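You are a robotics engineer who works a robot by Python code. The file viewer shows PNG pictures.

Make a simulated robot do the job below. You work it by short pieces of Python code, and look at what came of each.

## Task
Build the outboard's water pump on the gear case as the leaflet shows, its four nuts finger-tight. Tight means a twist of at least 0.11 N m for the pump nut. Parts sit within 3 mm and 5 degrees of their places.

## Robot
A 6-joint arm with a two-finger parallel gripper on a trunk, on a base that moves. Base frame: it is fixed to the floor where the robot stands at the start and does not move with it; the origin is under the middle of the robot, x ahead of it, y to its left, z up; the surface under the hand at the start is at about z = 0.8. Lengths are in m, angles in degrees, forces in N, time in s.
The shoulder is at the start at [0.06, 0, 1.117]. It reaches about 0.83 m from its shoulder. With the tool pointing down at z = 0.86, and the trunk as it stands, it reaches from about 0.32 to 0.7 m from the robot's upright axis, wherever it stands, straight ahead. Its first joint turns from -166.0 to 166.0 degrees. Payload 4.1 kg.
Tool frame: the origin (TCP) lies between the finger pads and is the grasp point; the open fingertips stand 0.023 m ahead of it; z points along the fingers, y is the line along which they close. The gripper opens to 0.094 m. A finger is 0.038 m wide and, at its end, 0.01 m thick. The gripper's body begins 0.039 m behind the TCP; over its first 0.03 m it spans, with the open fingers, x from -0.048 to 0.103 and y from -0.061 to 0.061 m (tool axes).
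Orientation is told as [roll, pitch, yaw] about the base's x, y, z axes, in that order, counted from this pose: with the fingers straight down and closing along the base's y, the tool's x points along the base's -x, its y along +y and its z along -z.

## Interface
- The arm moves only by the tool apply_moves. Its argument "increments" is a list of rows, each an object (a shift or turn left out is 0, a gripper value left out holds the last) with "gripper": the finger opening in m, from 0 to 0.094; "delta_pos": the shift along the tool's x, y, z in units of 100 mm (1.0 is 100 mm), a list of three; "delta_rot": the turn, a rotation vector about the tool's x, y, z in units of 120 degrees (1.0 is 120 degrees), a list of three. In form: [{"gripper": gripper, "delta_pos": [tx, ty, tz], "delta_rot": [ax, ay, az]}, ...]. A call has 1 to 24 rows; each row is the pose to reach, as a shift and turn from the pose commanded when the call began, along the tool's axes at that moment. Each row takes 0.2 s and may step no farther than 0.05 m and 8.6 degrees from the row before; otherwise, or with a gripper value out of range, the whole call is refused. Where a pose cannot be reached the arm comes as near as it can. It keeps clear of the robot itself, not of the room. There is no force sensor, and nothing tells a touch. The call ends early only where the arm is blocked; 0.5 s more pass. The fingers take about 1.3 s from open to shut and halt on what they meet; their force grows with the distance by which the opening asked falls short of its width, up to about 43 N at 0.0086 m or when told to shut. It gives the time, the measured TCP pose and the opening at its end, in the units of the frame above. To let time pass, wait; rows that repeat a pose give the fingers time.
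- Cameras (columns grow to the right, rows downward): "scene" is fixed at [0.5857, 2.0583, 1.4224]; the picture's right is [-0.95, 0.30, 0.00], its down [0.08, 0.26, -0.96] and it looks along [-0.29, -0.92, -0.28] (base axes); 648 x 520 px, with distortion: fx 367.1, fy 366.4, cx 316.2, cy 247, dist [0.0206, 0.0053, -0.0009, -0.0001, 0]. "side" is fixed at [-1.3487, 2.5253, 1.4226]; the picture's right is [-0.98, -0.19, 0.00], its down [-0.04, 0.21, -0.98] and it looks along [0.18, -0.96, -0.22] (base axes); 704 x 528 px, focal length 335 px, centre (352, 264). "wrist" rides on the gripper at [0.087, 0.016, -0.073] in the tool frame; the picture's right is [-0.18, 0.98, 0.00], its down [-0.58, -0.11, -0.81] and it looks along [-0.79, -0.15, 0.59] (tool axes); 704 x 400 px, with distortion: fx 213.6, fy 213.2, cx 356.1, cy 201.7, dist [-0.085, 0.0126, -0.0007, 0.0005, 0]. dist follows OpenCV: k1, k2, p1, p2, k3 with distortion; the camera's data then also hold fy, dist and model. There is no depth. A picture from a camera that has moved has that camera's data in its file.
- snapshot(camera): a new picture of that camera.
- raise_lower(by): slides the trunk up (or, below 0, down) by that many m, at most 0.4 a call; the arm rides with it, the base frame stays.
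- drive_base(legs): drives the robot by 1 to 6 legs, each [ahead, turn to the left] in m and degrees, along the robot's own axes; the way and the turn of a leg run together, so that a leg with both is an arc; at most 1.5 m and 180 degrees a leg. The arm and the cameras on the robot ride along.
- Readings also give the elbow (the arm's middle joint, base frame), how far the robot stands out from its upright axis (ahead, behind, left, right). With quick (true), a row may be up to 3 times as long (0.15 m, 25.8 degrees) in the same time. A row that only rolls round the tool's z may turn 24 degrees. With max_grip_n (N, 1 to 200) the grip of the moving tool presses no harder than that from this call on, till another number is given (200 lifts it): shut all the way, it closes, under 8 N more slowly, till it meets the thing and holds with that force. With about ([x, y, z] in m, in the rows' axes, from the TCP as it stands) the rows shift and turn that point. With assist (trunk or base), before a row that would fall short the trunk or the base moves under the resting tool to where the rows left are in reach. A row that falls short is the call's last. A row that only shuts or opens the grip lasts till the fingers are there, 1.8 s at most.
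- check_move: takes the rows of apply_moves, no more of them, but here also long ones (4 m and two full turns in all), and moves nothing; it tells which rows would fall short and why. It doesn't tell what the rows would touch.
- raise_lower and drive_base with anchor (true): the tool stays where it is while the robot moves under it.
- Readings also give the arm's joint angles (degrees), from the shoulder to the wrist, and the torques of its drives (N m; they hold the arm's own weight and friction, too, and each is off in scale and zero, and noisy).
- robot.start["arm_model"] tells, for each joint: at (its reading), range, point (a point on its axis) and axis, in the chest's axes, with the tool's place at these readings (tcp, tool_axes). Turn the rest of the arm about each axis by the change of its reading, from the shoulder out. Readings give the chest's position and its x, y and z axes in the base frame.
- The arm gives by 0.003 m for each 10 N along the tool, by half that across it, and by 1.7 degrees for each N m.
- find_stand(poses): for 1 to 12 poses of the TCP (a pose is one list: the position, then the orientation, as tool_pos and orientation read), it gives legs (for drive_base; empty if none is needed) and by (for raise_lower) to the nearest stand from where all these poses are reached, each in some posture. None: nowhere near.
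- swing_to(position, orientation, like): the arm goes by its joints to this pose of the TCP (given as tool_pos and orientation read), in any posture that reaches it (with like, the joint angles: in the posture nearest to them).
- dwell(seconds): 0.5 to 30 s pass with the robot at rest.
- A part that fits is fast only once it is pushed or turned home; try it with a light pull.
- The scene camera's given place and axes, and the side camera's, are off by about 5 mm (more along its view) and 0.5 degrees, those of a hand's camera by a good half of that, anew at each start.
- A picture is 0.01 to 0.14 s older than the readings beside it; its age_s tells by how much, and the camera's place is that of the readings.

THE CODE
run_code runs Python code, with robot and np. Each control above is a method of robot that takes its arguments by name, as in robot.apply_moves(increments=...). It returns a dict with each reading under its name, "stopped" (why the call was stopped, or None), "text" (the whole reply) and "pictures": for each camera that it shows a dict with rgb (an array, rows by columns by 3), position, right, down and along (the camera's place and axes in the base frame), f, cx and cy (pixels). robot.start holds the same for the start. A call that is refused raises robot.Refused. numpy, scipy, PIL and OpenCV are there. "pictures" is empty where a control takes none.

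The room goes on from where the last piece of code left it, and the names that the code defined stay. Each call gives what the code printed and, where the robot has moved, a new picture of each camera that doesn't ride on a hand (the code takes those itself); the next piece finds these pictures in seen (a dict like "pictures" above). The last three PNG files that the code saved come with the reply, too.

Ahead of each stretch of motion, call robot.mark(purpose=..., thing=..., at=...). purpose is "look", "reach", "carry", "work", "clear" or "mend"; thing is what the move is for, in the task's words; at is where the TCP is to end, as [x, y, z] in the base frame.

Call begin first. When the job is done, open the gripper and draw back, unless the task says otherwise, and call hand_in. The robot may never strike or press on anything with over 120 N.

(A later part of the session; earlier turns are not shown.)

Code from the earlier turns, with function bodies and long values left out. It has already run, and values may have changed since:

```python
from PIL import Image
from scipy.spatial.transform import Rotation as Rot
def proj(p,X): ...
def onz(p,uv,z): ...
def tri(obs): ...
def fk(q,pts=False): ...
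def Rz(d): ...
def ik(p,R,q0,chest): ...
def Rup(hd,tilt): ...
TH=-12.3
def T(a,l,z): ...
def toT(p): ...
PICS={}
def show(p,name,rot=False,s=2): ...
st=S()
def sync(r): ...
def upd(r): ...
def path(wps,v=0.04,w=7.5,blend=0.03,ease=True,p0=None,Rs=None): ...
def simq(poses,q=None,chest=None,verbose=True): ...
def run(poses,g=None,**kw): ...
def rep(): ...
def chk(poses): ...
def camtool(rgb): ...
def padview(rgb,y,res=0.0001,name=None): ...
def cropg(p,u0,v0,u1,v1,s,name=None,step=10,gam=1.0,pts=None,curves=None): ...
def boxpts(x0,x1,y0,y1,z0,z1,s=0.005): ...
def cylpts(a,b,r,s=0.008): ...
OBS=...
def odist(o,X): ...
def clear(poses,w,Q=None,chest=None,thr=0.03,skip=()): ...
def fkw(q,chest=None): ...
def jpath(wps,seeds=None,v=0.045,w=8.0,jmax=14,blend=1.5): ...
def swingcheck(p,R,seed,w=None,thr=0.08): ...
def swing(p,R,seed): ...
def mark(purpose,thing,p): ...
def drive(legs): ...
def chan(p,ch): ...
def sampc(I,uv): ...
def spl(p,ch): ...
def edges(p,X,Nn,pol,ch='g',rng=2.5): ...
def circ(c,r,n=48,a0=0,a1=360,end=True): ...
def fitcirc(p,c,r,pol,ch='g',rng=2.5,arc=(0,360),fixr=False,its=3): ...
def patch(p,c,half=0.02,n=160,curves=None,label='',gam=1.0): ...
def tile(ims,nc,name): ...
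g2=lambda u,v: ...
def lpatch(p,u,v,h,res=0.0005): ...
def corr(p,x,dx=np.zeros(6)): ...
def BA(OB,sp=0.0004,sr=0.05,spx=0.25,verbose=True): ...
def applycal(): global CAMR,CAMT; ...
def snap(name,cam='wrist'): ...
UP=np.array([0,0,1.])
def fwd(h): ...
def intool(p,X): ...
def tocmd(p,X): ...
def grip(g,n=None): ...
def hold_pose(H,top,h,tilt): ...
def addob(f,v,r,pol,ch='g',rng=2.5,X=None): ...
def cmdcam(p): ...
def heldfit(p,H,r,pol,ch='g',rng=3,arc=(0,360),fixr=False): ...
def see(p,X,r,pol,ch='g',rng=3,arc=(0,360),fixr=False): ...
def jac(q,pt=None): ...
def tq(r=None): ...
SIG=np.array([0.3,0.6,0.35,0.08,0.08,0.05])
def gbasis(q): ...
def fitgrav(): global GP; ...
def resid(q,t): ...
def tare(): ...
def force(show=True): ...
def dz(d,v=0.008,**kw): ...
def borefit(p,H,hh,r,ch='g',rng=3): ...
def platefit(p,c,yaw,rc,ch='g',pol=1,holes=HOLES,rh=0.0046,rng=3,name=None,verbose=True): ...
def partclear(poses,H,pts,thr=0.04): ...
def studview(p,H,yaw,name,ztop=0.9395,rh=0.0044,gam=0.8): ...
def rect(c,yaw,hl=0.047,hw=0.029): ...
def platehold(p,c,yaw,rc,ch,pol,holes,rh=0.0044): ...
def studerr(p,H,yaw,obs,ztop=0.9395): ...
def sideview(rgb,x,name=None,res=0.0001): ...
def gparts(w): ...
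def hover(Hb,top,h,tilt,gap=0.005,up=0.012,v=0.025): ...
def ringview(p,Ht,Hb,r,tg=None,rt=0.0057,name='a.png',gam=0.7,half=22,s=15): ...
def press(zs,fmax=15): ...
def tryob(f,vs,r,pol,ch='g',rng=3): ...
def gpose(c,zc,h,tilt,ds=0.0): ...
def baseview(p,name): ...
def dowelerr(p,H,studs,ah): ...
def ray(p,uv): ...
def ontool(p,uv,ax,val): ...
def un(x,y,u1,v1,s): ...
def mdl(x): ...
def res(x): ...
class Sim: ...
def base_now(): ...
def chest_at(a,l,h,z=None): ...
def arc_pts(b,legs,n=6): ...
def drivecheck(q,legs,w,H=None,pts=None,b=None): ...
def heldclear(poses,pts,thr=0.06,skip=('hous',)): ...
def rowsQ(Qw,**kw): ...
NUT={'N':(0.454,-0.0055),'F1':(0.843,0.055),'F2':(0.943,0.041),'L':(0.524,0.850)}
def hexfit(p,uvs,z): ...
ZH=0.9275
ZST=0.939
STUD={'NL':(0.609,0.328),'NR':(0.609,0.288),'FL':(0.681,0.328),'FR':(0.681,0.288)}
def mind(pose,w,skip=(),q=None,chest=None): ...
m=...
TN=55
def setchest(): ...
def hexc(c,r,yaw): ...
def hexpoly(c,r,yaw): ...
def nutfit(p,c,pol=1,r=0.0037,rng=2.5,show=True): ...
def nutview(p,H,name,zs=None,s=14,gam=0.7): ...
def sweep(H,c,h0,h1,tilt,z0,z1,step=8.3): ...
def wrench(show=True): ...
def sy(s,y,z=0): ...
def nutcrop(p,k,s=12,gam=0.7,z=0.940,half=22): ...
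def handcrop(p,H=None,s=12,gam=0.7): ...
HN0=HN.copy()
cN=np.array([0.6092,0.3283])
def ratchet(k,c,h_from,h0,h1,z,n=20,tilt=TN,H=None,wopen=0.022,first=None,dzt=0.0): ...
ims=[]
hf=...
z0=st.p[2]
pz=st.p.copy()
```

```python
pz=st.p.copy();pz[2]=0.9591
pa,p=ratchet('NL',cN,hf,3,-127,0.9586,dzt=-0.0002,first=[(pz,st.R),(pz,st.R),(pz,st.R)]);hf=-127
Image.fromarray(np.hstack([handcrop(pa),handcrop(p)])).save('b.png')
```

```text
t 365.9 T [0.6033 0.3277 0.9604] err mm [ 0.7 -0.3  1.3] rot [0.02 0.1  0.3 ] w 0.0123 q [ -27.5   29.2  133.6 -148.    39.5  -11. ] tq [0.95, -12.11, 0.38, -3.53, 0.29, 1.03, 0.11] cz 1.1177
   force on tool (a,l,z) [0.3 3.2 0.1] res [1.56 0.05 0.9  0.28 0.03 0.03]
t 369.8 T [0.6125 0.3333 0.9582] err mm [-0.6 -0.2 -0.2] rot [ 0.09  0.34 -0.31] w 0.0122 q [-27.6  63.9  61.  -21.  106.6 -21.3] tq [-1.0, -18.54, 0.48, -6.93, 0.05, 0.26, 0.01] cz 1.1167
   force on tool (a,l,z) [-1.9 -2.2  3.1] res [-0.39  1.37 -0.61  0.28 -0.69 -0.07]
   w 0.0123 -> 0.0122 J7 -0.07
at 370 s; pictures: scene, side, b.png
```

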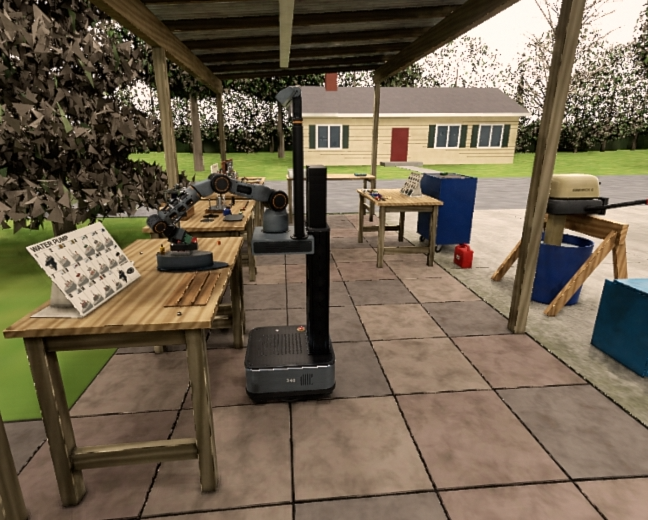

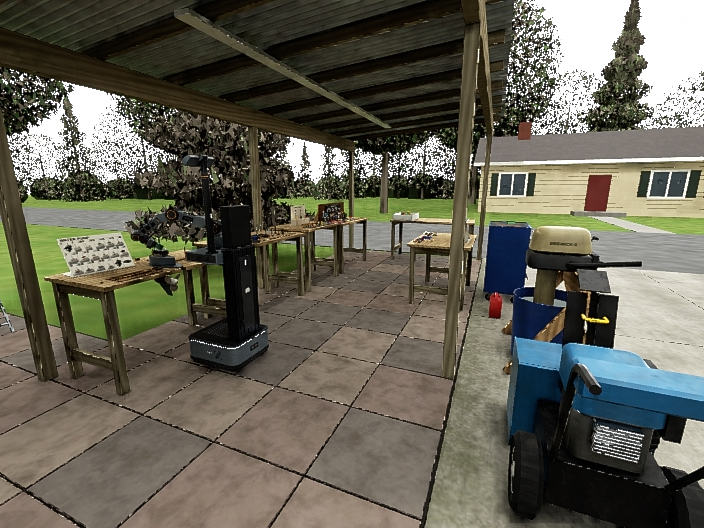

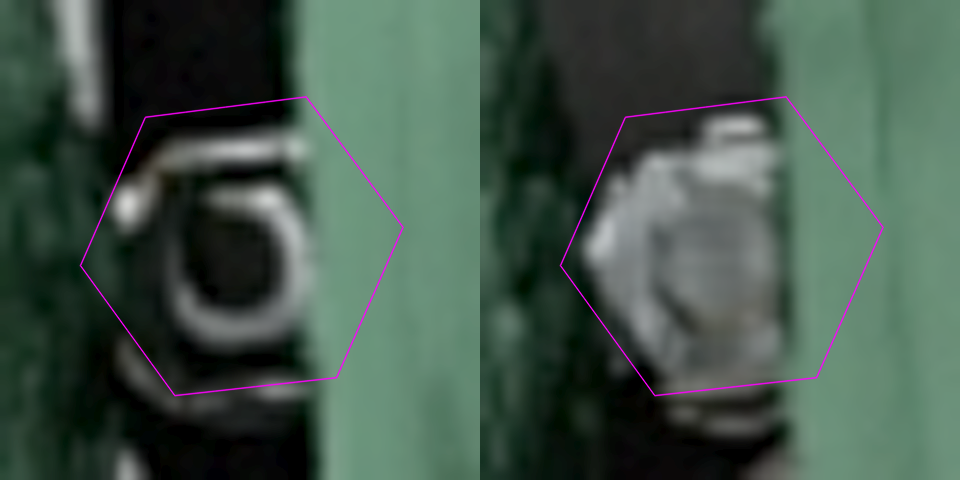

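```python
pl,Rl=hold_pose(HN0,T(*cN,0),-105,TN);pl[2]=0.962;pl=pl-fwd(-105)*0.072
PP=[(st.p,st.R)]+path([(st.p-fwd(-127)*0.025+UP*0.003,st.R),(pl,Rl)],v=0.025,blend=0.008);Q,E=simq(PP);clear(PP,0.024,Q,skip=('NL',))
mark('look','pump nut',pl)
run(PP,0.024);p=snap('w131');show(p,'a.png')
c=lambda k,z:T(*STUD[k],z)
u,v=np.round(proj(p,c('NL',0.934))).astype(int)
Image.fromarray(np.hstack([cropg(p,u-25,v-25,u+25,v+25,14,step=5,gam=0.6,curves=cv) for cv in ([circ(c('NL',0.9277),0.0082)[0],circ(c('NL',0.9395),0.003)[0]],None)])).save('b.png')
```

```text
n 6 maxerr 0.0 maxstep [3. 3. 6. 4. 3. 4.] min [-37.  64.  50. -32. 106. -34.] max [-28.  69.  61. -21. 111. -21.] end [-37.  69.  50. -32. 107. -34.]
clear: fing-H 2.7@0, fing-shaft 9.1@0, fing-Hn 9.6@0, fing-NR 13.7@0, body-shaft 14.6@0, body-FL 22.8@0, fing-FL 25.8@1
t 371.7 T [0.6302 0.4044 0.9623] err mm [0.7 0.2 0.3] rot [-0.18  0.09  0.2 ] w 0.0242 q [-37.   69.   50.1 -31.8 106.7 -34.1] tq [-0.42, -21.01, 0.5, -6.46, -0.49, 0.75, 0.1] cz 1.1167
at 372 s; pictures: scene, side, a.png, b.png
```

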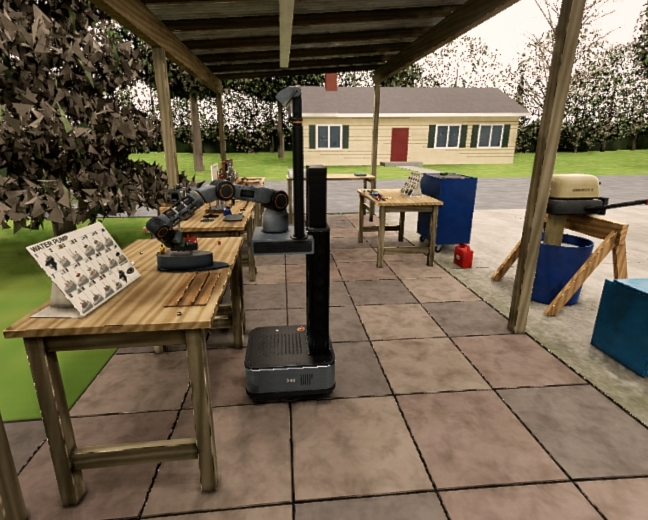

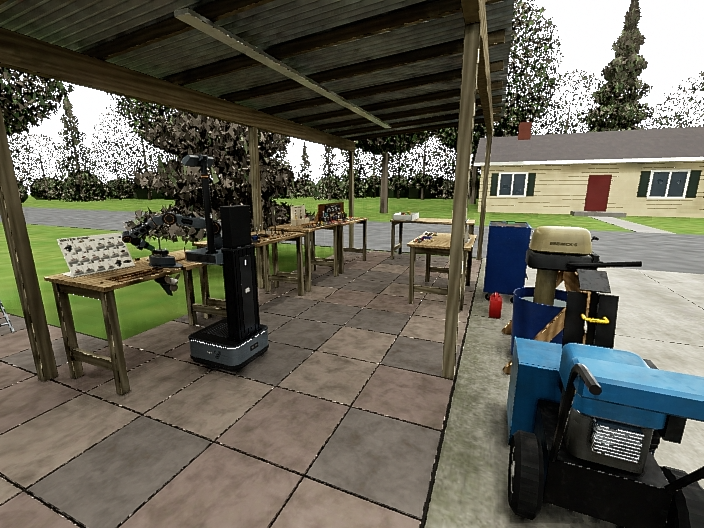

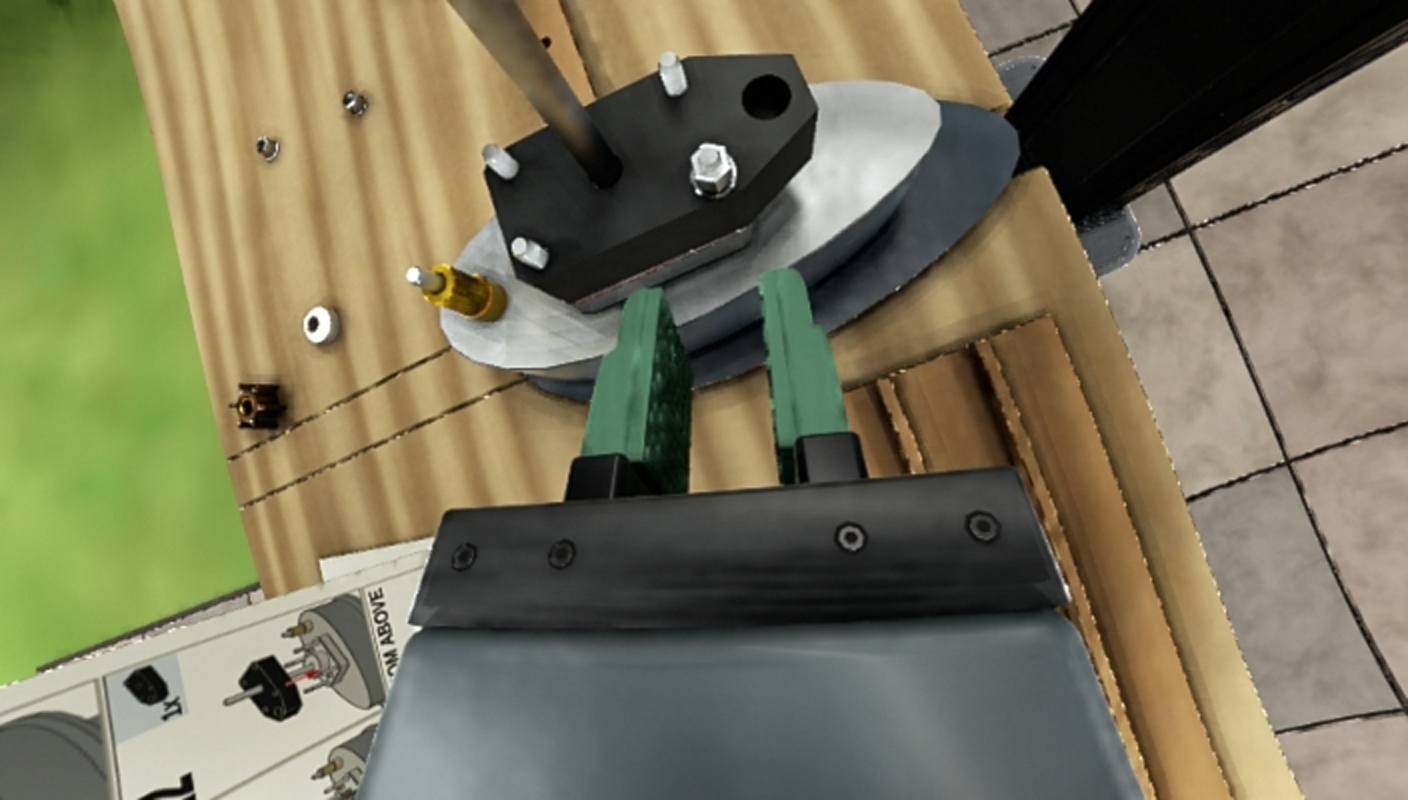

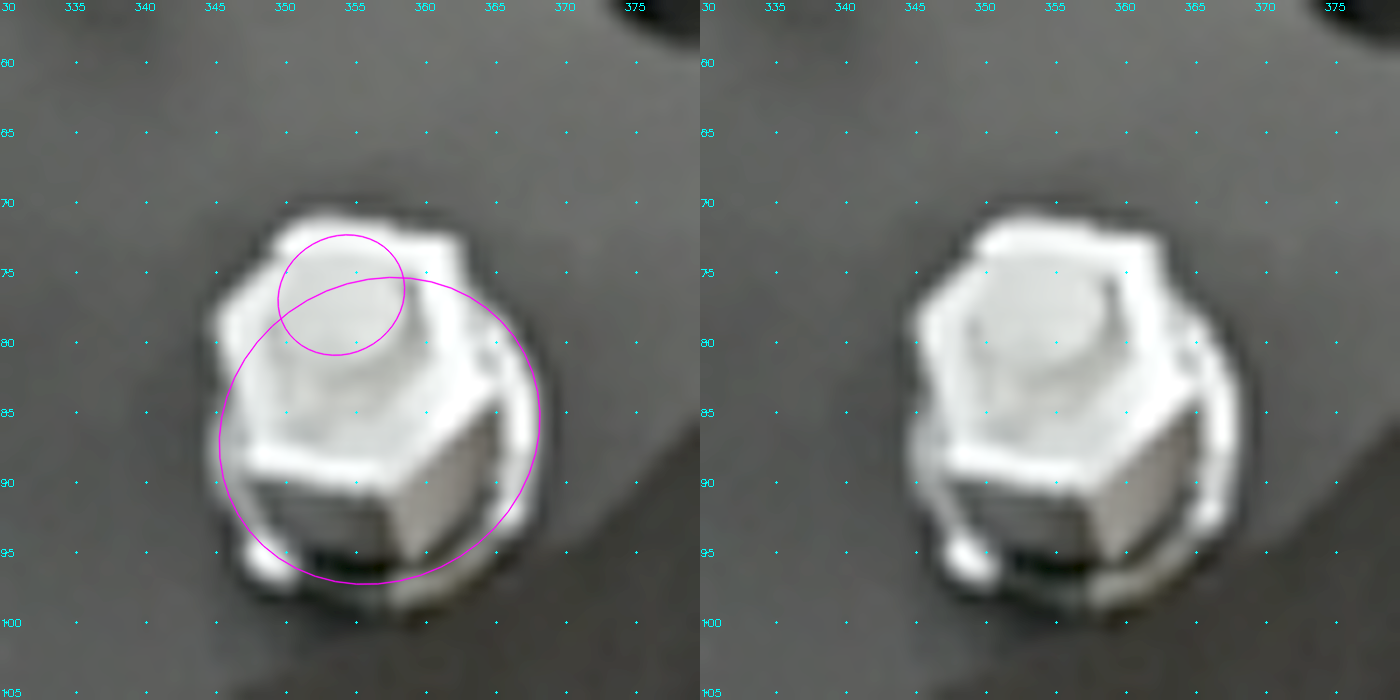

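```python
p=PICS['w131']
ims=[]
for k in ('NR','FL','FR'):
    t,rr,e,n=fitcirc(p,T(*STUD[k],ZST),0.003,0,'g',2);print(k,toT(t),rr,e)
    u,v=np.round(proj(p,T(*STUD[k],0.934))).astype(int)
    b_=t.copy();b_[2]=0.9277
    ims.append(cropg(p,u-16,v-16,u+16,v+16,14,step=5,gam=0.6,curves=[circ(t,0.003)[0],circ(b_,0.004)[0]]))
Image.fromarray(np.hstack(ims)).save('a.png')
t=onz(p,(353.8,77.6),ZST);print(toT(t))
def at(z): return T(*toT(t)[:2],z)
ims=[cropg(p,335,62,378,106,14,step=0,gam=0.6,curves=cv) for cv in ([circ(at(ZST),0.003)[0],hexpoly(at(0.936),0.007,-127+30),circ(at(0.9277),0.0085)[0]],[circ(at(0.9262),0.0085)[0]])]
Image.fromarray(np.hstack(ims)).save('b.png')
o,rr,e,n=fitcirc(p,T(0.581,0.308,0.9277),0.0088,1,'g',3);print('outlet',toT(o),rr,e)
for z in (0.926,0.927,0.928,0.929):
    print(z,toT(tri([(p,proj(p,o)),(PICS['w126'],proj(PICS['w126'],fitcirc(PICS['w126'],T(0.581,0.308,z),0.0088,1,'g',3,arc=(170,300))[0]))])[0]))
```

```text
NR [0.6093 0.2882 0.939 ] 0.002874510909473773 0.07942973367186817
FL [0.6817 0.3282 0.939 ] 0.0030217525903732385 0.21602781887475014
FR [0.6815 0.2884 0.939 ] 0.0032050539491401777 0.2822350023737437
[0.6093 0.3283 0.939 ]
outlet [0.5817 0.3091 0.9277] 0.008774943241160885 0.1048460652212454
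0.926 [0.5817 0.3089 0.9274]
0.927 [0.5817 0.3089 0.9274]
0.928 [0.5817 0.3089 0.9274]
0.929 [0.5817 0.3089 0.9274]
at 372 s; pictures: a.png, b.png
```

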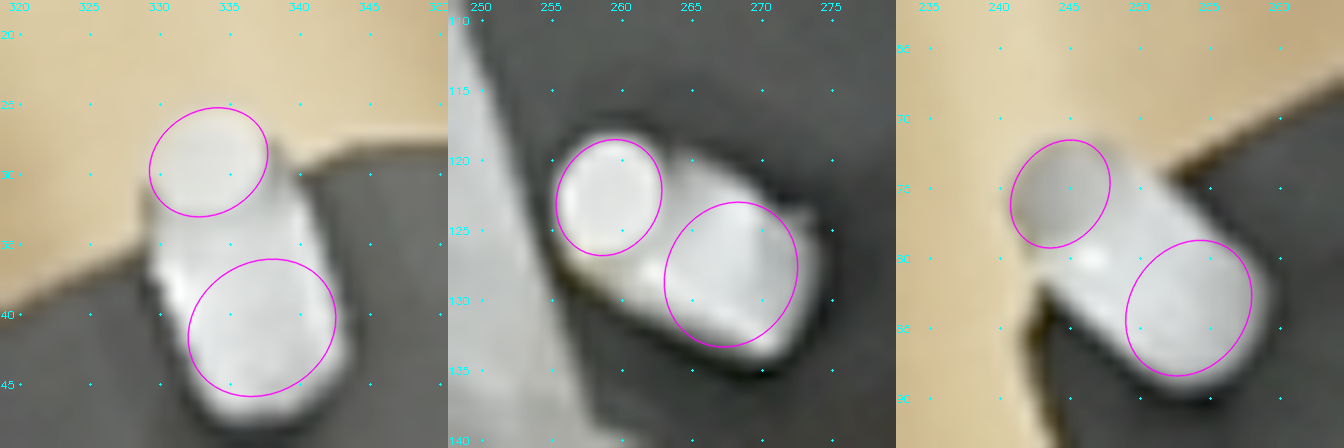

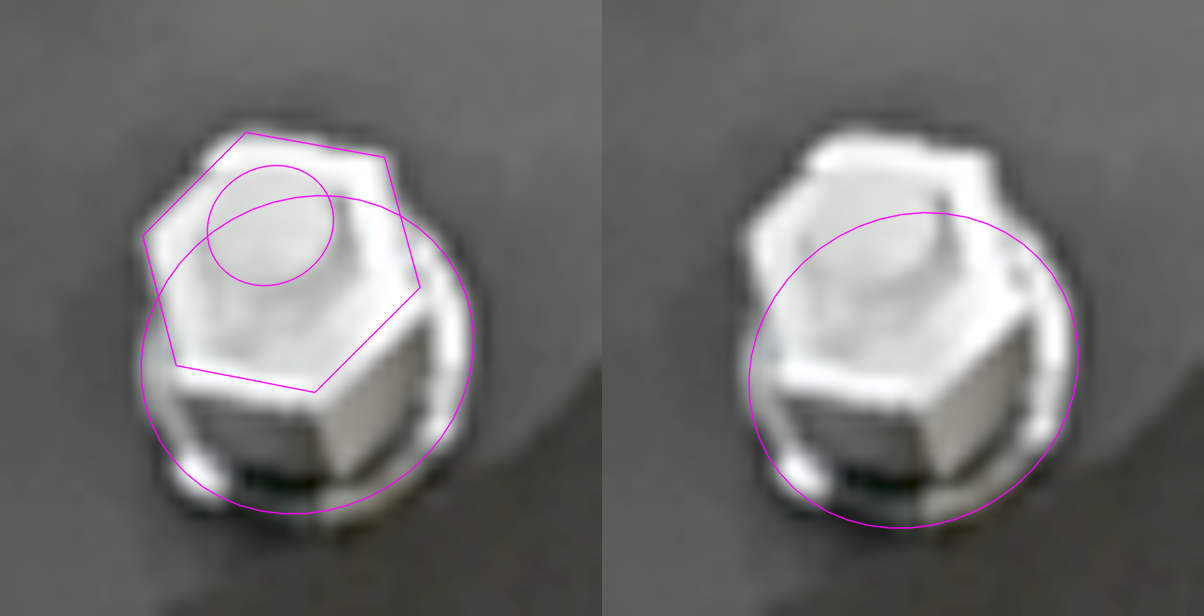

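```python
def spiral(H,c,h0,h1,d0,d1,z0,z1,tilt,n):
    inc=np.ones(n);inc[0]=inc[-1]=0.5;t=np.cumsum(inc)/inc.sum();out=[]
    for x in t:
        h=h0+(h1-h0)*x;p_,R_=hold_pose(H,T(*c,0),h,tilt);s=x*x*(3-2*x);p_[2]=z0+(z1-z0)*s;out.append((p_-fwd(h)*(d0+(d1-d0)*s),R_))
    return out
PP=spiral(HN0,cN,-105,-7,0.072,0,0.962,0.9592,TN,14);Q,E=simq(PP);clear(PP,0.022,Q,skip=('NL',));clear(PP,0.022,Q,thr=0.004)
mark('work','pump nut',hold_pose(HN0,T(*cN,0.936),-117,TN)[0])
run(PP+[PP[-1]],g=[0.022]*len(PP)+[0.0]);w0=st.w;force()
run(sweep(HN0,cN,-7,-117,TN,0.9588,0.9586));force();p=snap('n%d'%len(PICS));hf=-117;print(w0,st.w);ims=[handcrop(p)]
if st.w<0.0126:
    pa,p=ratchet('NL',cN,hf,3,-127,0.9586,dzt=-0.0002);hf=-127;ims+=[handcrop(p)]
Image.fromarray(np.hstack(ims)).save('b.png')
```

```text
n 14 maxerr 0.0 maxstep [ 2.  5. 10. 13.  7.  4.] min [ -44.   30.   55. -129.   41.  -37.] max [-32.  66. 131. -33. 103. -18.] end [ -32.   30.  131. -129.   41.  -18.]
clear: fing-H 3.5@13, fing-Hn 3.6@11, fing-NR 9.7@12, fing-shaft 9.7@13, cam-shaft 30.0@13
clear: fing-NL 3.1@11, fing-H 3.5@13, fing-Hn 3.6@11
t 376.2 T [0.6026 0.3301 0.9593] err mm [-0.   1.   0.1] rot [0.01 0.21 0.12] w 0.0124 q [ -31.6   30.3  130.9 -129.6   41.4  -17.6] tq [-0.85, -12.35, 0.37, -4.47, -0.12, 0.9, 0.07] cz 1.1167
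   force on tool (a,l,z) [ 0.2 -0.5  0.2] res [-0.24  0.14  0.03 -0.05 -0.07 -0.01]
t 379.7 T [0.6106 0.3334 0.9602] err mm [-1.6 -0.7  1.6] rot [-0.02  0.46 -0.09] w 0.0123 q [-30.   61.4  65.9 -26.8 102.  -26.3] tq [-1.15, -19.58, 0.37, -7.35, -0.15, 0.22, 0.06] cz 1.1167
   force on tool (a,l,z) [-3.  -3.1  1.8] res [-0.54 -0.02 -1.13  0.16 -0.7  -0.02]
0.0124 0.0123
t 385.2 T [0.6025 0.3282 0.9586] err mm [-0.1  0.2 -0.5] rot [0.03 0.2  0.3 ] w 0.0124 q [ -27.5   29.3  133.6 -148.    39.7  -11. ] tq [1.26, -12.66, 0.42, -4.52, 0.23, 1.18, 0.11] cz 1.1167
   force on tool (a,l,z) [-2.5  2.7  0.8] res [ 1.87 -0.49 -0.1   0.22  0.18  0.03]
t 389.0 T [0.6126 0.3342 0.9594] err mm [-0.6  0.6  1. ] rot [0.19 0.3  0.31] w 0.0124 q [-27.8  63.7  61.3 -21.2 106.2 -21.6] tq [-0.14, -19.75, 0.32, -6.98, -0.38, 0.75, 0.16] cz 1.1167
   force on tool (a,l,z) [-1.8  0.1  0.2] res [ 0.47  0.14 -0.66 -0.15 -0.2   0.08]
   w 0.0124 -> 0.0124 J7 0.08
at 389 s; pictures: scene, side, b.png
```

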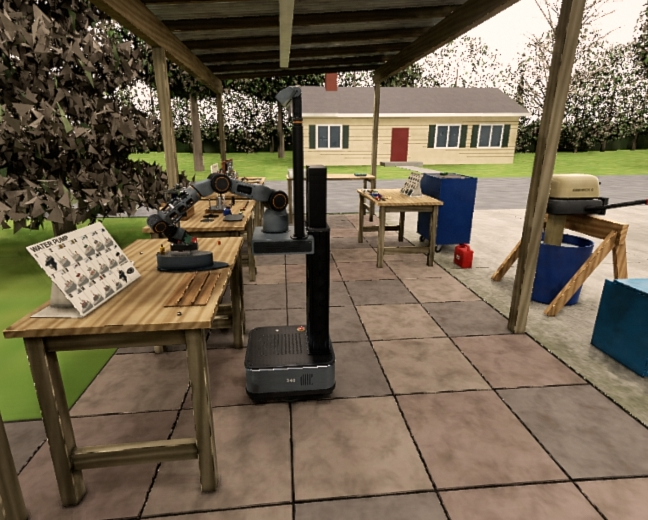

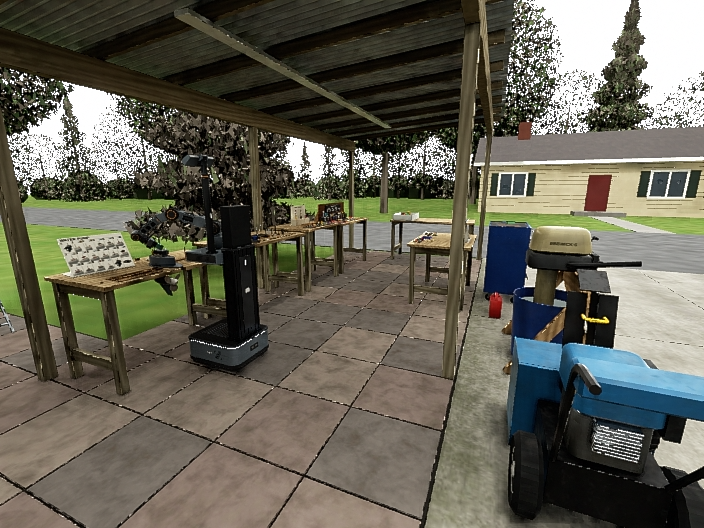

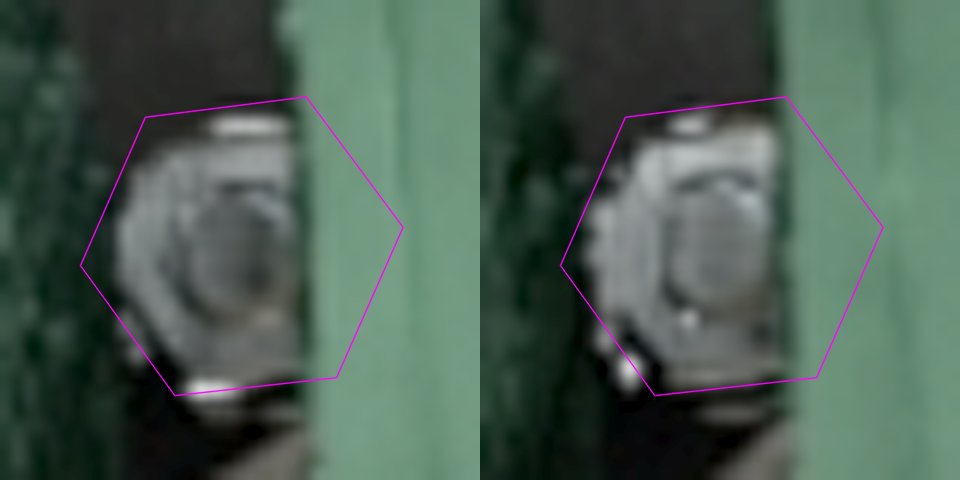

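```python
pa,p=ratchet('NL',cN,hf,-7,-117,0.9586);hf=-117
Image.fromarray(np.hstack([handcrop(pa),handcrop(p)])).save('b.png')
```

```text
t 394.7 T [0.6038 0.3289 0.9609] err mm [ 1.1 -0.2  1.8] rot [0.25 0.02 0.23] w 0.0124 q [ -31.4   30.3  130.8 -129.9   41.2  -17.4] tq [0.56, -12.48, 0.35, -3.53, 0.15, 0.96, 0.09] cz 1.1167
   force on tool (a,l,z) [0.3 2.3 0.8] res [ 1.17  0.02  0.99  0.22 -0.01  0.01]
t 398.3 T [0.6115 0.3343 0.9592] err mm [-0.7  0.2  0.6] rot [ 0.18  0.22 -0.11] w 0.0128 q [-29.9  61.2  66.1 -26.7 101.6 -26.2] tq [0.79, -18.87, 0.37, -6.48, -0.79, 0.75, 0.01] cz 1.1167
   force on tool (a,l,z) [-2.   2.5  0.6] res [ 1.4   0.67 -0.25 -0.48 -0.17 -0.07]
   w 0.0124 -> 0.0128 J7 -0.07
at 398 s; pictures: scene, side, b.png
```

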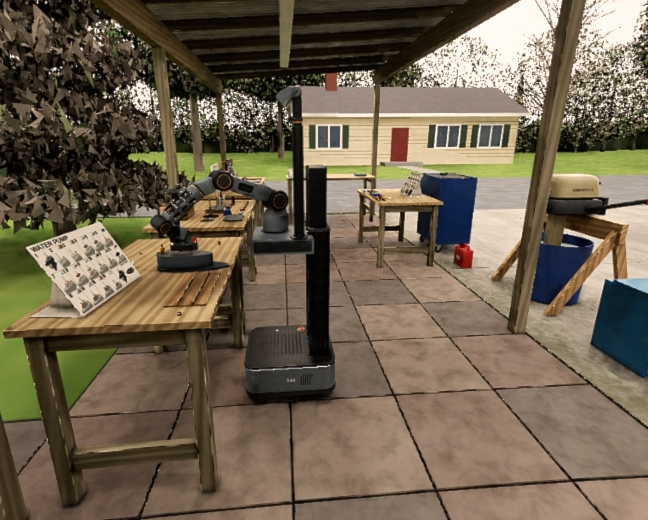

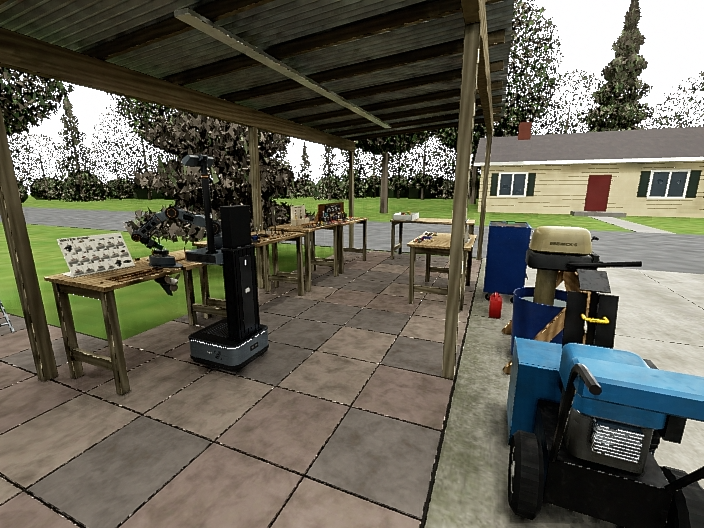

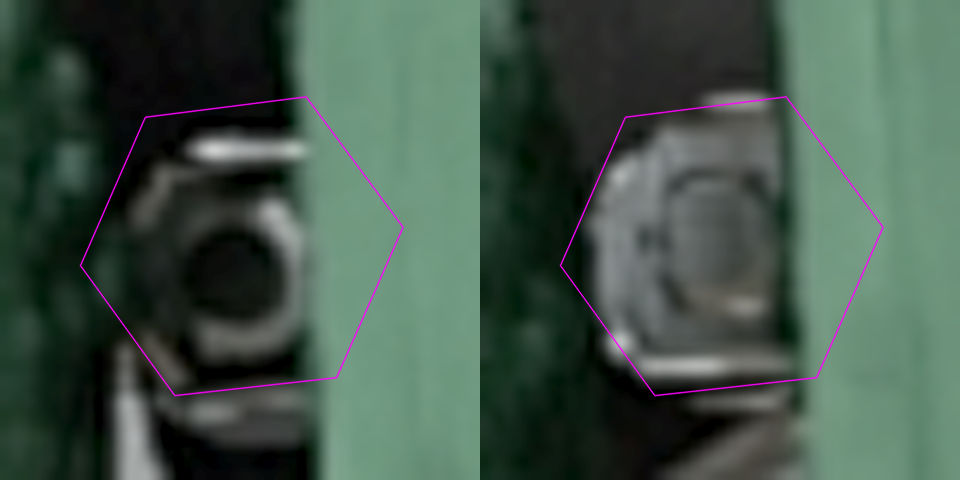

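```python
def nut_torque():
    d=resid(st.q,tq());J=jac(st.q);r=st.R@(HN0+st.R.T@(-UP*0.004))
    Jp=J[:3]+np.cross(J[3:].T,r).T
    A=-np.vstack([Jp,J[5:6]]).T
    W=np.linalg.lstsq(A/SIG[:,None],d/SIG,rcond=None)[0]
    print('   F',toT(W[:3]).round(1),'twist',W[3].round(3),'w',st.w);return W[3]
run(sweep(HN0,cN,-117,-131,TN,0.9588,0.9588,step=4),g=0.0,max_grip_n=26);tw=[nut_torque()]
p=snap('n%d'%len(PICS));Image.fromarray(handcrop(p)).save('b.png')
r=robot.dwell(seconds=0.5);upd(r);tw.append(nut_torque());print(tw)
```

```text
t 399.7 T [0.6141 0.3356 0.9591] err mm [0.6 2.4 0.3] rot [0.03 0.15 0.04] w 0.0121 q [-26.9  64.8  59.  -18.9 108.3 -19.3] tq [1.0, -19.32, 0.45, -6.11, -0.44, 1.02, 0.27] cz 1.1167
   F [-0.4  2.8  0.8] twist 0.289 w 0.0121
   F [-0.4  2.9  1. ] twist 0.111 w 0.012
[np.float64(0.28938270133204363), np.float64(0.11069816179172194)]
at 400 s; pictures: scene, side, b.png
```

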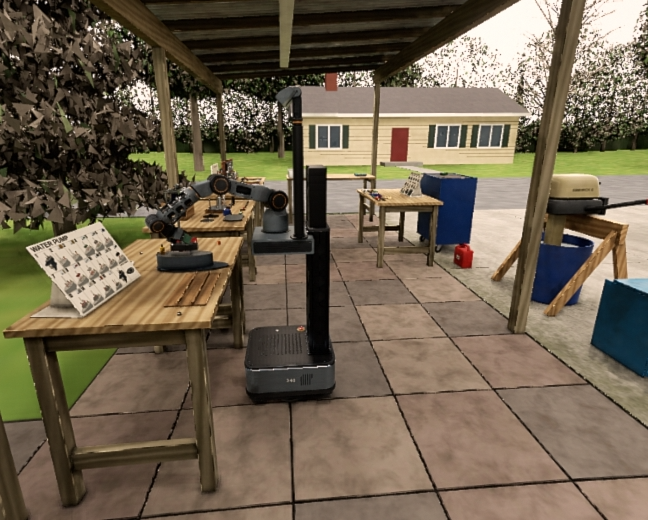

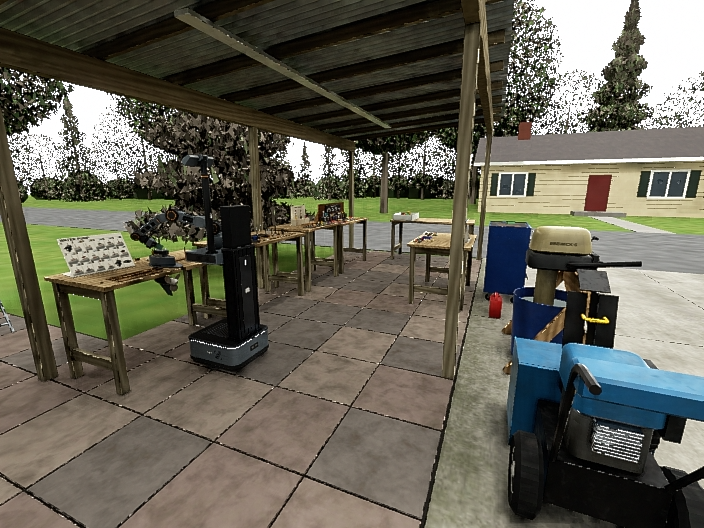

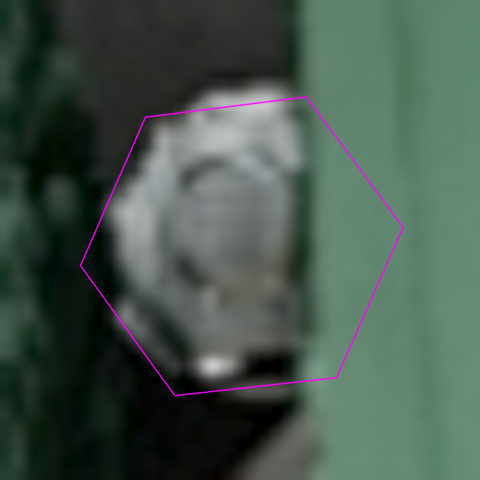

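```python
PP=sweep(HN0,cN,-131,-140,TN,0.9588,0.9588,step=4);Q,E=simq(PP);clear(PP,0.015,Q,skip=('NL',))
run(PP);tw=[nut_torque()]
p=snap('n%d'%len(PICS));Image.fromarray(handcrop(p)).save('b.png')
r=robot.dwell(seconds=0.5);upd(r);tw.append(nut_torque());print(tw)
```

```text
n 4 maxerr 0.0 maxstep [1. 1. 1. 2. 1. 2.] min [-26.  65.  56. -18. 109. -18.] max [-25.  66.  59. -13. 111. -14.] end [-25.  66.  56. -13. 111. -14.]
clear: fing-H 3.1@0, body-shaft 5.5@3, fing-Hn 8.2@0, fing-shaft 10.2@3, fing-NR 12.6@3, body-FL 23.1@0, fing-FL 25.9@3
t 401.4 T [0.6154 0.3328 0.96  ] err mm [1.2 0.3 1.2] rot [-0.04  0.32  0.34] w 0.0129 q [-24.8  66.7  55.3 -13.5 111.8 -14.1] tq [1.4, -18.12, 0.36, -5.91, -0.41, 0.41, 0.27] cz 1.1168
   F [-1.3  3.1  4.2] twist 0.276 w 0.0129
   F [-0.3  3.3  3.1] twist 0.16 w 0.0129
[np.float64(0.27573272352223416), np.float64(0.16047009265495524)]
at 402 s; pictures: scene, side, b.png
```

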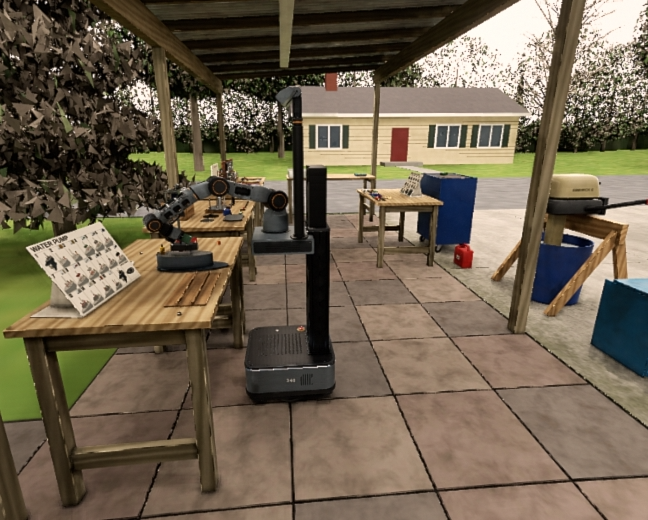

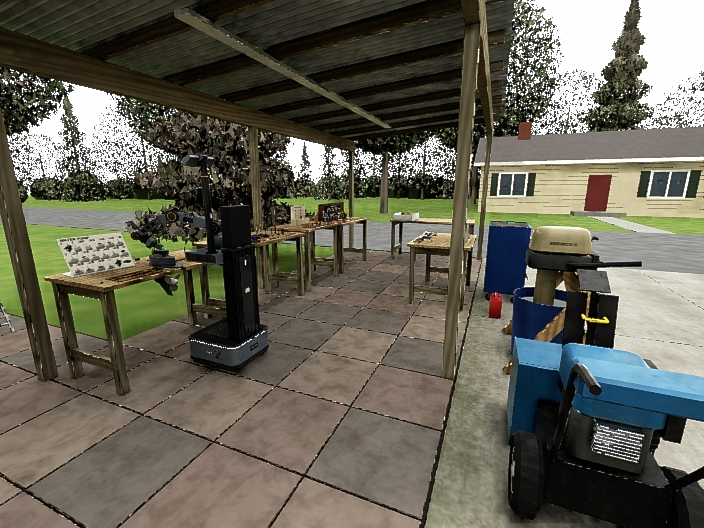

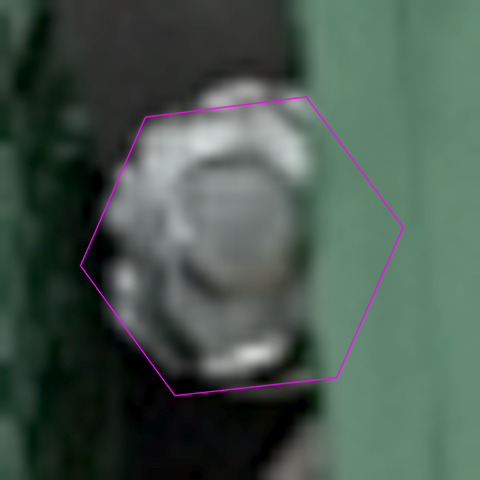

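```python
def aik(p,R,chest):
    """closed form; returns the posture with J6>0, or None"""
    cp,ch=chest;Rb=Rz(ch);pl=Rb.T@(np.array(p)-cp);Rl=Rb.T@R;w=pl-Rl[:,2]*0.177-[0.06,0,0]
    r=np.hypot(w[0],w[1]);D=np.hypot(r,w[2]);a,b=0.3143,0.3388
    if D>a+b-0.004 or D<abs(a-b): return None
    j1=-np.degrees(np.arctan2(w[1],w[0]));al=np.degrees(np.arctan2(r,w[2]))
    be=np.degrees(np.arccos((a*a+D*D-b*b)/(2*a*D)));ga=np.degrees(np.arccos((b*b+D*D-a*a)/(2*b*D)))
    j2=al-be-6.62;j4=al+ga+6.14-j2
    B0=fk(np.array([j1,j2,j4,0,0,0.]))[1];M=B0.T@Rl
    e=Rot.from_matrix(M).as_euler('ZYZ',degrees=True)
    if SY<0: return np.array([j1,j2,j4,(e[0]+360)%360-180,e[1],(e[2]+360)%360-180])
    return np.array([j1,j2,j4,e[0],e[1],e[2]])
for SY in (1,-1): print(SY,aik(st.p,st.R,st.chest).round(1))
print(st.q)
```

```text
1 [-24.6  66.3  55.8 -13.4 111.3 -13.8]
-1 [-24.6  66.3  55.8 166.6 111.3 166.2]
[-24.8  66.7  55.2 -13.5 111.8 -14. ]
at 402 s; pictures: none, as the robot has not moved
```

```python
SY=1
def okq(q,m=3):
    return q is not None and q[2]<147-m and q[2]>25 and abs(q[3])<164-m and 12<q[4]<115-m and abs(q[5])<172-m
def chest_sh(a,l,h,z=None):
    return chest_at(a-0.06*np.cos(np.radians(h))-0.003,l-0.06*np.sin(np.radians(h))-0.002,h,z)
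def window(k,ch,tilt,hs):
    ok=[okq(aik(*gpose(STUD[k],0.931,h,tilt,-0.001),ch)) for h in hs]
    best=(0,0,0);i=0
    while i<len(hs):
        if ok[i]:
            j=i
            while j+1<len(hs) and ok[j+1]: j+=1
            if abs(hs[j]-hs[i])>best[0]: best=(abs(hs[j]-hs[i]),hs[i],hs[j])
            i=j
        i+=1
    return best
WIN={'NR':np.arange(135,-71,-5),'FL':np.arange(-45,-251,-5),'FR':np.arange(255,49,-5)}
NUT['F1']=(0.8452,0.0538);NUT['F2']=(0.9452,0.0412);RING=(0.9303,0.2223);GRO=(0.5352,-0.1135);TUBE=(0.6748,0.0475)
def picks(c,zc,hs,tilt,ch): return [h for h in hs if okq(aik(*gpose(c,zc,h,tilt,0),ch))]
for z in (1.117,1.19):
  for a in (0.22,0.26,0.30):
    for l in (0.26,0.32,0.38):
        ch=chest_sh(a,l,20,z)
        print(z,a,l,{k:tuple(int(x) for x in window(k,ch,55,WIN[k])) for k in WIN},'F2',picks(NUT['F2'],0.802,range(-164,180,60),55,ch),'L',len(picks(NUT['L'],0.802,range(-180,180,20),55,ch)),'ring',picks(RING,0.803,range(-90,91,30),65,ch))
```

```text
1.117 0.22 0.26 {'NR': (100, 135, 35), 'FL': (100, -45, -145), 'FR': (110, 160, 50)} F2 [] L 6 ring [-30, 30]
1.117 0.22 0.32 {'NR': (110, 135, 25), 'FL': (110, -45, -155), 'FR': (105, 155, 50)} F2 [] L 8 ring [-30, 0, 30]
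1.117 0.22 0.38 {'NR': (125, 135, 10), 'FL': (115, -45, -160), 'FR': (90, 140, 50)} F2 [] L 10 ring [-30, 0, 30]
1.117 0.26 0.26 {'NR': (85, 135, 50), 'FL': (205, -45, -250), 'FR': (205, 255, 50)} F2 [-44, 16] L 7 ring [-60, -30, 30]
1.117 0.26 0.32 {'NR': (95, 135, 40), 'FL': (205, -45, -250), 'FR': (205, 255, 50)} F2 [-44] L 8 ring [-60, -30, 30]
1.117 0.26 0.38 {'NR': (105, 135, 30), 'FL': (205, -45, -250), 'FR': (205, 255, 50)} F2 [-44] L 10 ring [-60, -30, 0, 30]
1.117 0.3 0.26 {'NR': (70, 135, 65), 'FL': (205, -45, -250), 'FR': (205, 255, 50)} F2 [-44, 16] L 8 ring [-60, -30, 30, 60]
1.117 0.3 0.32 {'NR': (80, 135, 55), 'FL': (205, -45, -250), 'FR': (205, 255, 50)} F2 [-44, 16] L 9 ring [-60, -30, 30, 60]
1.117 0.3 0.38 {'NR': (95, 135, 40), 'FL': (205, -45, -250), 'FR': (205, 255, 50)} F2 [-44] L 12 ring [-60, -30, 0, 30]
1.19 0.22 0.26 {'NR': (115, 135, 20), 'FL': (115, -45, -160), 'FR': (205, 255, 50)} F2 [] L 5 ring [-30, 30]
1.19 0.22 0.32 {'NR': (125, 135, 10), 'FL': (205, -45, -250), 'FR': (205, 255, 50)} F2 [] L 6 ring [-30, 0]
1.19 0.22 0.38 {'NR': (135, 135, 0), 'FL': (130, -45, -175), 'FR': (100, 150, 50)} F2 [] L 8 ring [-30, 0]
1.19 0.26 0.26 {'NR': (95, 135, 40), 'FL': (205, -45, -250), 'FR': (205, 255, 50)} F2 [-44] L 5 ring [-30, 30]
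1.19 0.26 0.32 {'NR': (105, 135, 30), 'FL': (205, -45, -250), 'FR': (205, 255, 50)} F2 [] L 8 ring [-30, 30]
1.19 0.26 0.38 {'NR': (120, 135, 15), 'FL': (205, -45, -250), 'FR': (205, 255, 50)} F2 [] L 10 ring [-30, 0, 30]
1.19 0.3 0.26 {'NR': (80, 135, 55), 'FL': (205, -45, -250), 'FR': (205, 255, 50)} F2 [-44, 16] L 6 ring [-60, -30, 30, 60]
1.19 0.3 0.32 {'NR': (90, 135, 45), 'FL': (205, -45, -250), 'FR': (205, 255, 50)} F2 [-44, 16] L 8 ring [-60, -30, 30]
1.19 0.3 0.38 {'NR': (105, 135, 30), 'FL': (205, -45, -250), 'FR': (205, 255, 50)} F2 [-44] L 10 ring [-60, -30, 0, 30]
at 402 s; pictures: none, as the robot has not moved
```

```python
OBS['rails']=('b',0.49,0.557,0.40,0.77,0.818);OBS['board']=('b',0.46,0.59,0.40,0.77,0.808);OBS.pop('chest')
ZN=0.8087
for nm,u in [('w83',(157.3,208.6)),('w89',(100.7,217))]: print(toT(onz(PICS[nm],np.array(u),ZN)))
tile([patch(PICS[nm],T(0.525,0.849,ZN),0.02,500,[],gam=0.9) for nm in ['w83','w89']],2,'a.png')
b=base_now();print(b)
for legs in ([[0,75],[0.17,0]],[[0,65],[0.17,0]],[[0,60],[0.19,0]]):
    x=arc_pts(b,legs)[-1];ch=chest_at(*x)
    print(np.round(x,3),window('NR',ch,55,WIN['NR']),picks(NUT['L'],0.802,range(60,200,10),55,ch))
for h in (80,100,120,140): print(h,mind(gpose(NUT['L'],0.802,h,55,-0.001),0.024))
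print(' '.join('%d:%.0f%s'%(h,(m:=mind(gpose(STUD['NR'],ZH+0.0025,h,55,-0.001),0.022,('NR',)))[0]*1000,m[1][0]+m[2][0]) for h in range(145,-16,-10)))
print(' '.join('%d:%.0f%s'%(h,(m:=mind(gpose(STUD['FL'],ZH+0.0025,h,55,-0.001),0.022,('FL',)))[0]*1000,m[1][0]+m[2][0]) for h in range(-35,-266,-10)))
print(' '.join('%d:%.0f%s'%(h,(m:=mind(gpose(STUD['FR'],ZH+0.0025,h,55,-0.001),0.022,('FR',)))[0]*1000,m[1][0]+m[2][0]) for h in range(265,34,-10)))
```

```text
[0.5246 0.8491 0.8087]
[0.5243 0.8521 0.8087]
(np.float64(0.1130710215502181), np.float64(0.16985583656098077), np.float64(0.19563913835260216))
[ 0.157  0.334 75.196] (np.int64(135), np.int64(135), np.int64(0)) [70, 80, 90, 100, 110, 120, 130, 140, 150]
[ 0.184  0.324 65.196] (np.int64(135), np.int64(135), np.int64(0)) [70, 80, 90, 100, 110, 120, 130, 140, 150, 160]
[ 0.208  0.335 60.196] (np.int64(120), np.int64(135), np.int64(15)) [70, 80, 90, 100, 110, 120, 130, 140, 150, 160, 170]
80 (np.float64(0.008998587805458258), 'body', 'rails')
100 (np.float64(0.008998587805458258), 'body', 'rails')
120 (np.float64(0.008998587805458258), 'body', 'rails')
140 (np.float64(0.011161104297900331), 'body', 'rails')
145:2bs 135:5cs 125:5cs 115:5cs 105:8cs 95:10fs 85:6fs 75:4fs 65:6fs 55:9fs 45:12fs 35:10fN 25:9fN 15:9fN 5:10fs -5:6fs -15:4fs
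-35:2bs -45:5cs -55:5cs -65:5cs -75:8cs -85:10fs -95:6fs -105:4fs -115:6fs -125:9fs -135:12fs -145:10fF -155:9fF -165:9fF -175:10fs -185:6fs -195:4fs -205:5fF -215:3fF -225:4fF -235:6fF -245:8fF -255:9fs -265:4bs
265:4cs 255:5cs 245:5cs 235:5cs 225:4fF 215:3fF 205:5fF 195:4fs 185:6fs 175:10fs 165:9fF 155:9fF 145:10fF 135:12fs 125:9fs 115:6fs 105:4fs 95:6fs 85:10fs 75:10fs 65:10fs 55:10fs 45:9fs 35:2bs
at 402 s; pictures: a.png
```

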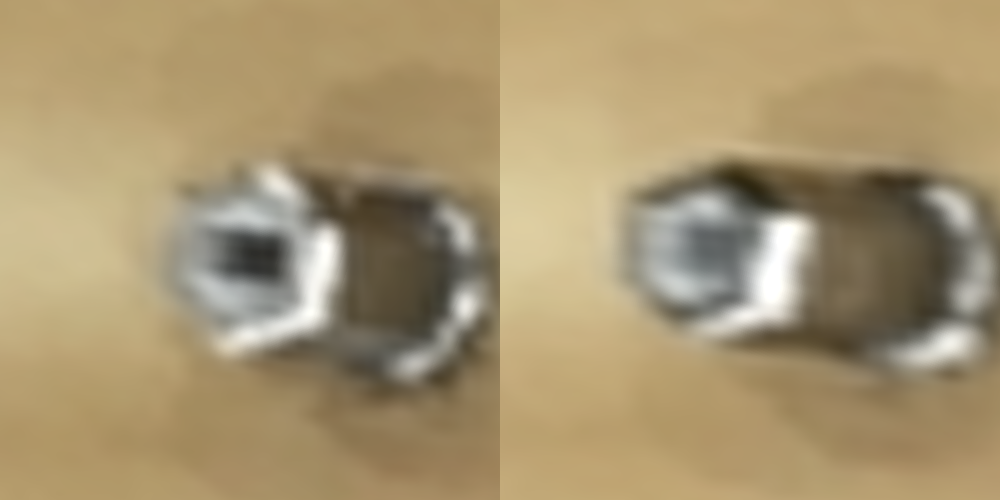

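```python
PP=[(st.p,st.R)]+spiral(HN0,cN,-140,-115,0,0.0,0.9595,0.975,TN,5)[:-1]
pe,Re=hold_pose(HN0,T(*cN,0),-110,TN);pe[2]=0.995;pe=pe+T(-0.02,0.075,0)
PP+=path([(pe,Re)],v=0.03,p0=PP[-1][0],Rs=PP[-1][1],ease=False)
Q,E=simq(PP);clear(PP,0.024,Q,skip=('NL',));clear(PP,0.024,Q,thr=0.004)
legs=[[0,68],[0.17,0]]
q=Q[-1]
for x in arc_pts(base_now(),legs,3):
    ch=chest_at(*x);q,e=ik(pe,Re,q,ch);print(np.round(x,3),q.round(),round(e,1),end=' ');clear([(pe,Re)],0.024,[q],ch,thr=0.06)
```

```text
n 8 maxerr 0.0 maxstep [3. 2. 3. 4. 3. 4.] min [-39.  60.  56. -26. 103. -28.] max [-25.  66.  66. -13. 111. -14.] end [-39.  60.  61. -26. 108. -28.]
clear: fing-H 3.1@0, body-shaft 5.5@0, fing-shaft 5.9@0, fing-NR 10.4@0, fing-Hn 11.9@0, body-FL 23.1@0, fing-FL 23.3@0
clear: fing-H 3.1@0
[ 0.113  0.17  22.862] [-14.  58.  65. -28. 105. -29.] 0.0 clear: 
[ 0.113  0.17  45.529] [ 11.  58.  65. -30. 104. -30.] 0.0 clear: 
[ 0.113  0.17  68.196] [ 36.  61.  60. -31. 105. -33.] 0.0 clear: 
[ 0.134  0.222 68.196] [ 40.  52.  77. -33.  97. -31.] 0.0 clear: 
[ 0.155  0.275 68.196] [ 44.  45.  90. -36.  90. -30.] 0.0 clear: 
[ 0.176  0.328 68.196] [ 48.  40. 100. -39.  84. -30.] 0.0 clear:
at 402 s; pictures: none, as the robot has not moved
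```

```python
mark('clear','pump nut',pe)
run(PP,0.024)
NUT['L']=(0.5245,0.8495)
pg,Rg=gpose(NUT['L'],0.8022,139,TN,-0.001)
mark('reach','pump nut',pg)
r=robot.drive_base(legs=legs,anchor=True);sync(r);print(r['stopped'],base_now());rep()
p=snap('w132');show(p,'a.png')
PP=jpath([(T(0.59,0.62,0.97),Rup(TH-180,TN)),(pg+UP*0.07,Rg),(pg+UP*0.02,Rg)]);Q,E=simq(PP);clear(PP,0.024,Q)
print(np.c_[np.array([toT(a) for a,b in PP]).round(3),Q.round()][::2]);chk(PP)
```

```text
t 404.4 T [0.5925 0.41   0.9937] err mm [ 1.   0.5 -1.3] rot [-0.11  0.2  -0.06] w 0.0235 q [-38.7  60.8  60.3 -26.4 107.9 -27.7] tq [-0.46, -19.96, 0.44, -6.3, -0.22, 0.83, 0.09] cz 1.117
None (np.float64(0.18242508302529886), np.float64(0.3259102586231502), np.float64(68.05530020782692))
t 417.9 T [0.5924 0.4096 0.9939] err mm [0. 0. 0.] rot [0. 0. 0.] w 0.0235 q [ 47.9  39.6 101.4 -38.9  83.4 -29.1] tq [-0.06, -15.77, 0.36, -5.09, -0.45, 0.84, 0.1] cz 1.1171
n 17 maxerr 0.0 maxstep [3. 3. 4. 7. 6. 6.] min [ 28.  41.  63. -36.  71. -27.] max [ 48.  73. 100.  59. 102.  47.] end [28. 73. 63. 59. 71. 46.]
clear: fing-table 23.8@16, body-rails 29.7@16
[[  0.591   0.418   0.991  48.     41.    100.    -36.     84.    -27.   ]
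 [  0.588   0.454   0.979  47.     45.     93.    -24.     89.    -17.   ]
 [  0.586   0.498   0.969  46.     49.     86.    -12.     93.     -7.   ]
 [  0.586   0.549   0.965  45.     53.     78.      1.     98.      4.   ]
 [  0.587   0.606   0.963  44.     58.     70.     15.    102.     16.   ]
 [  0.576   0.678   0.948  40.     61.     67.     29.     97.     27.   ]
 [  0.555   0.759   0.924  35.     64.     67.     43.     86.     37.   ]
 [  0.537   0.824   0.895  30.     67.     67.     54.     75.     45.   ]
 [  0.53    0.845   0.851  28.     73.     63.     59.     71.     46.   ]]
every row is in reach
at 418 s; pictures: scene, side, a.png
```

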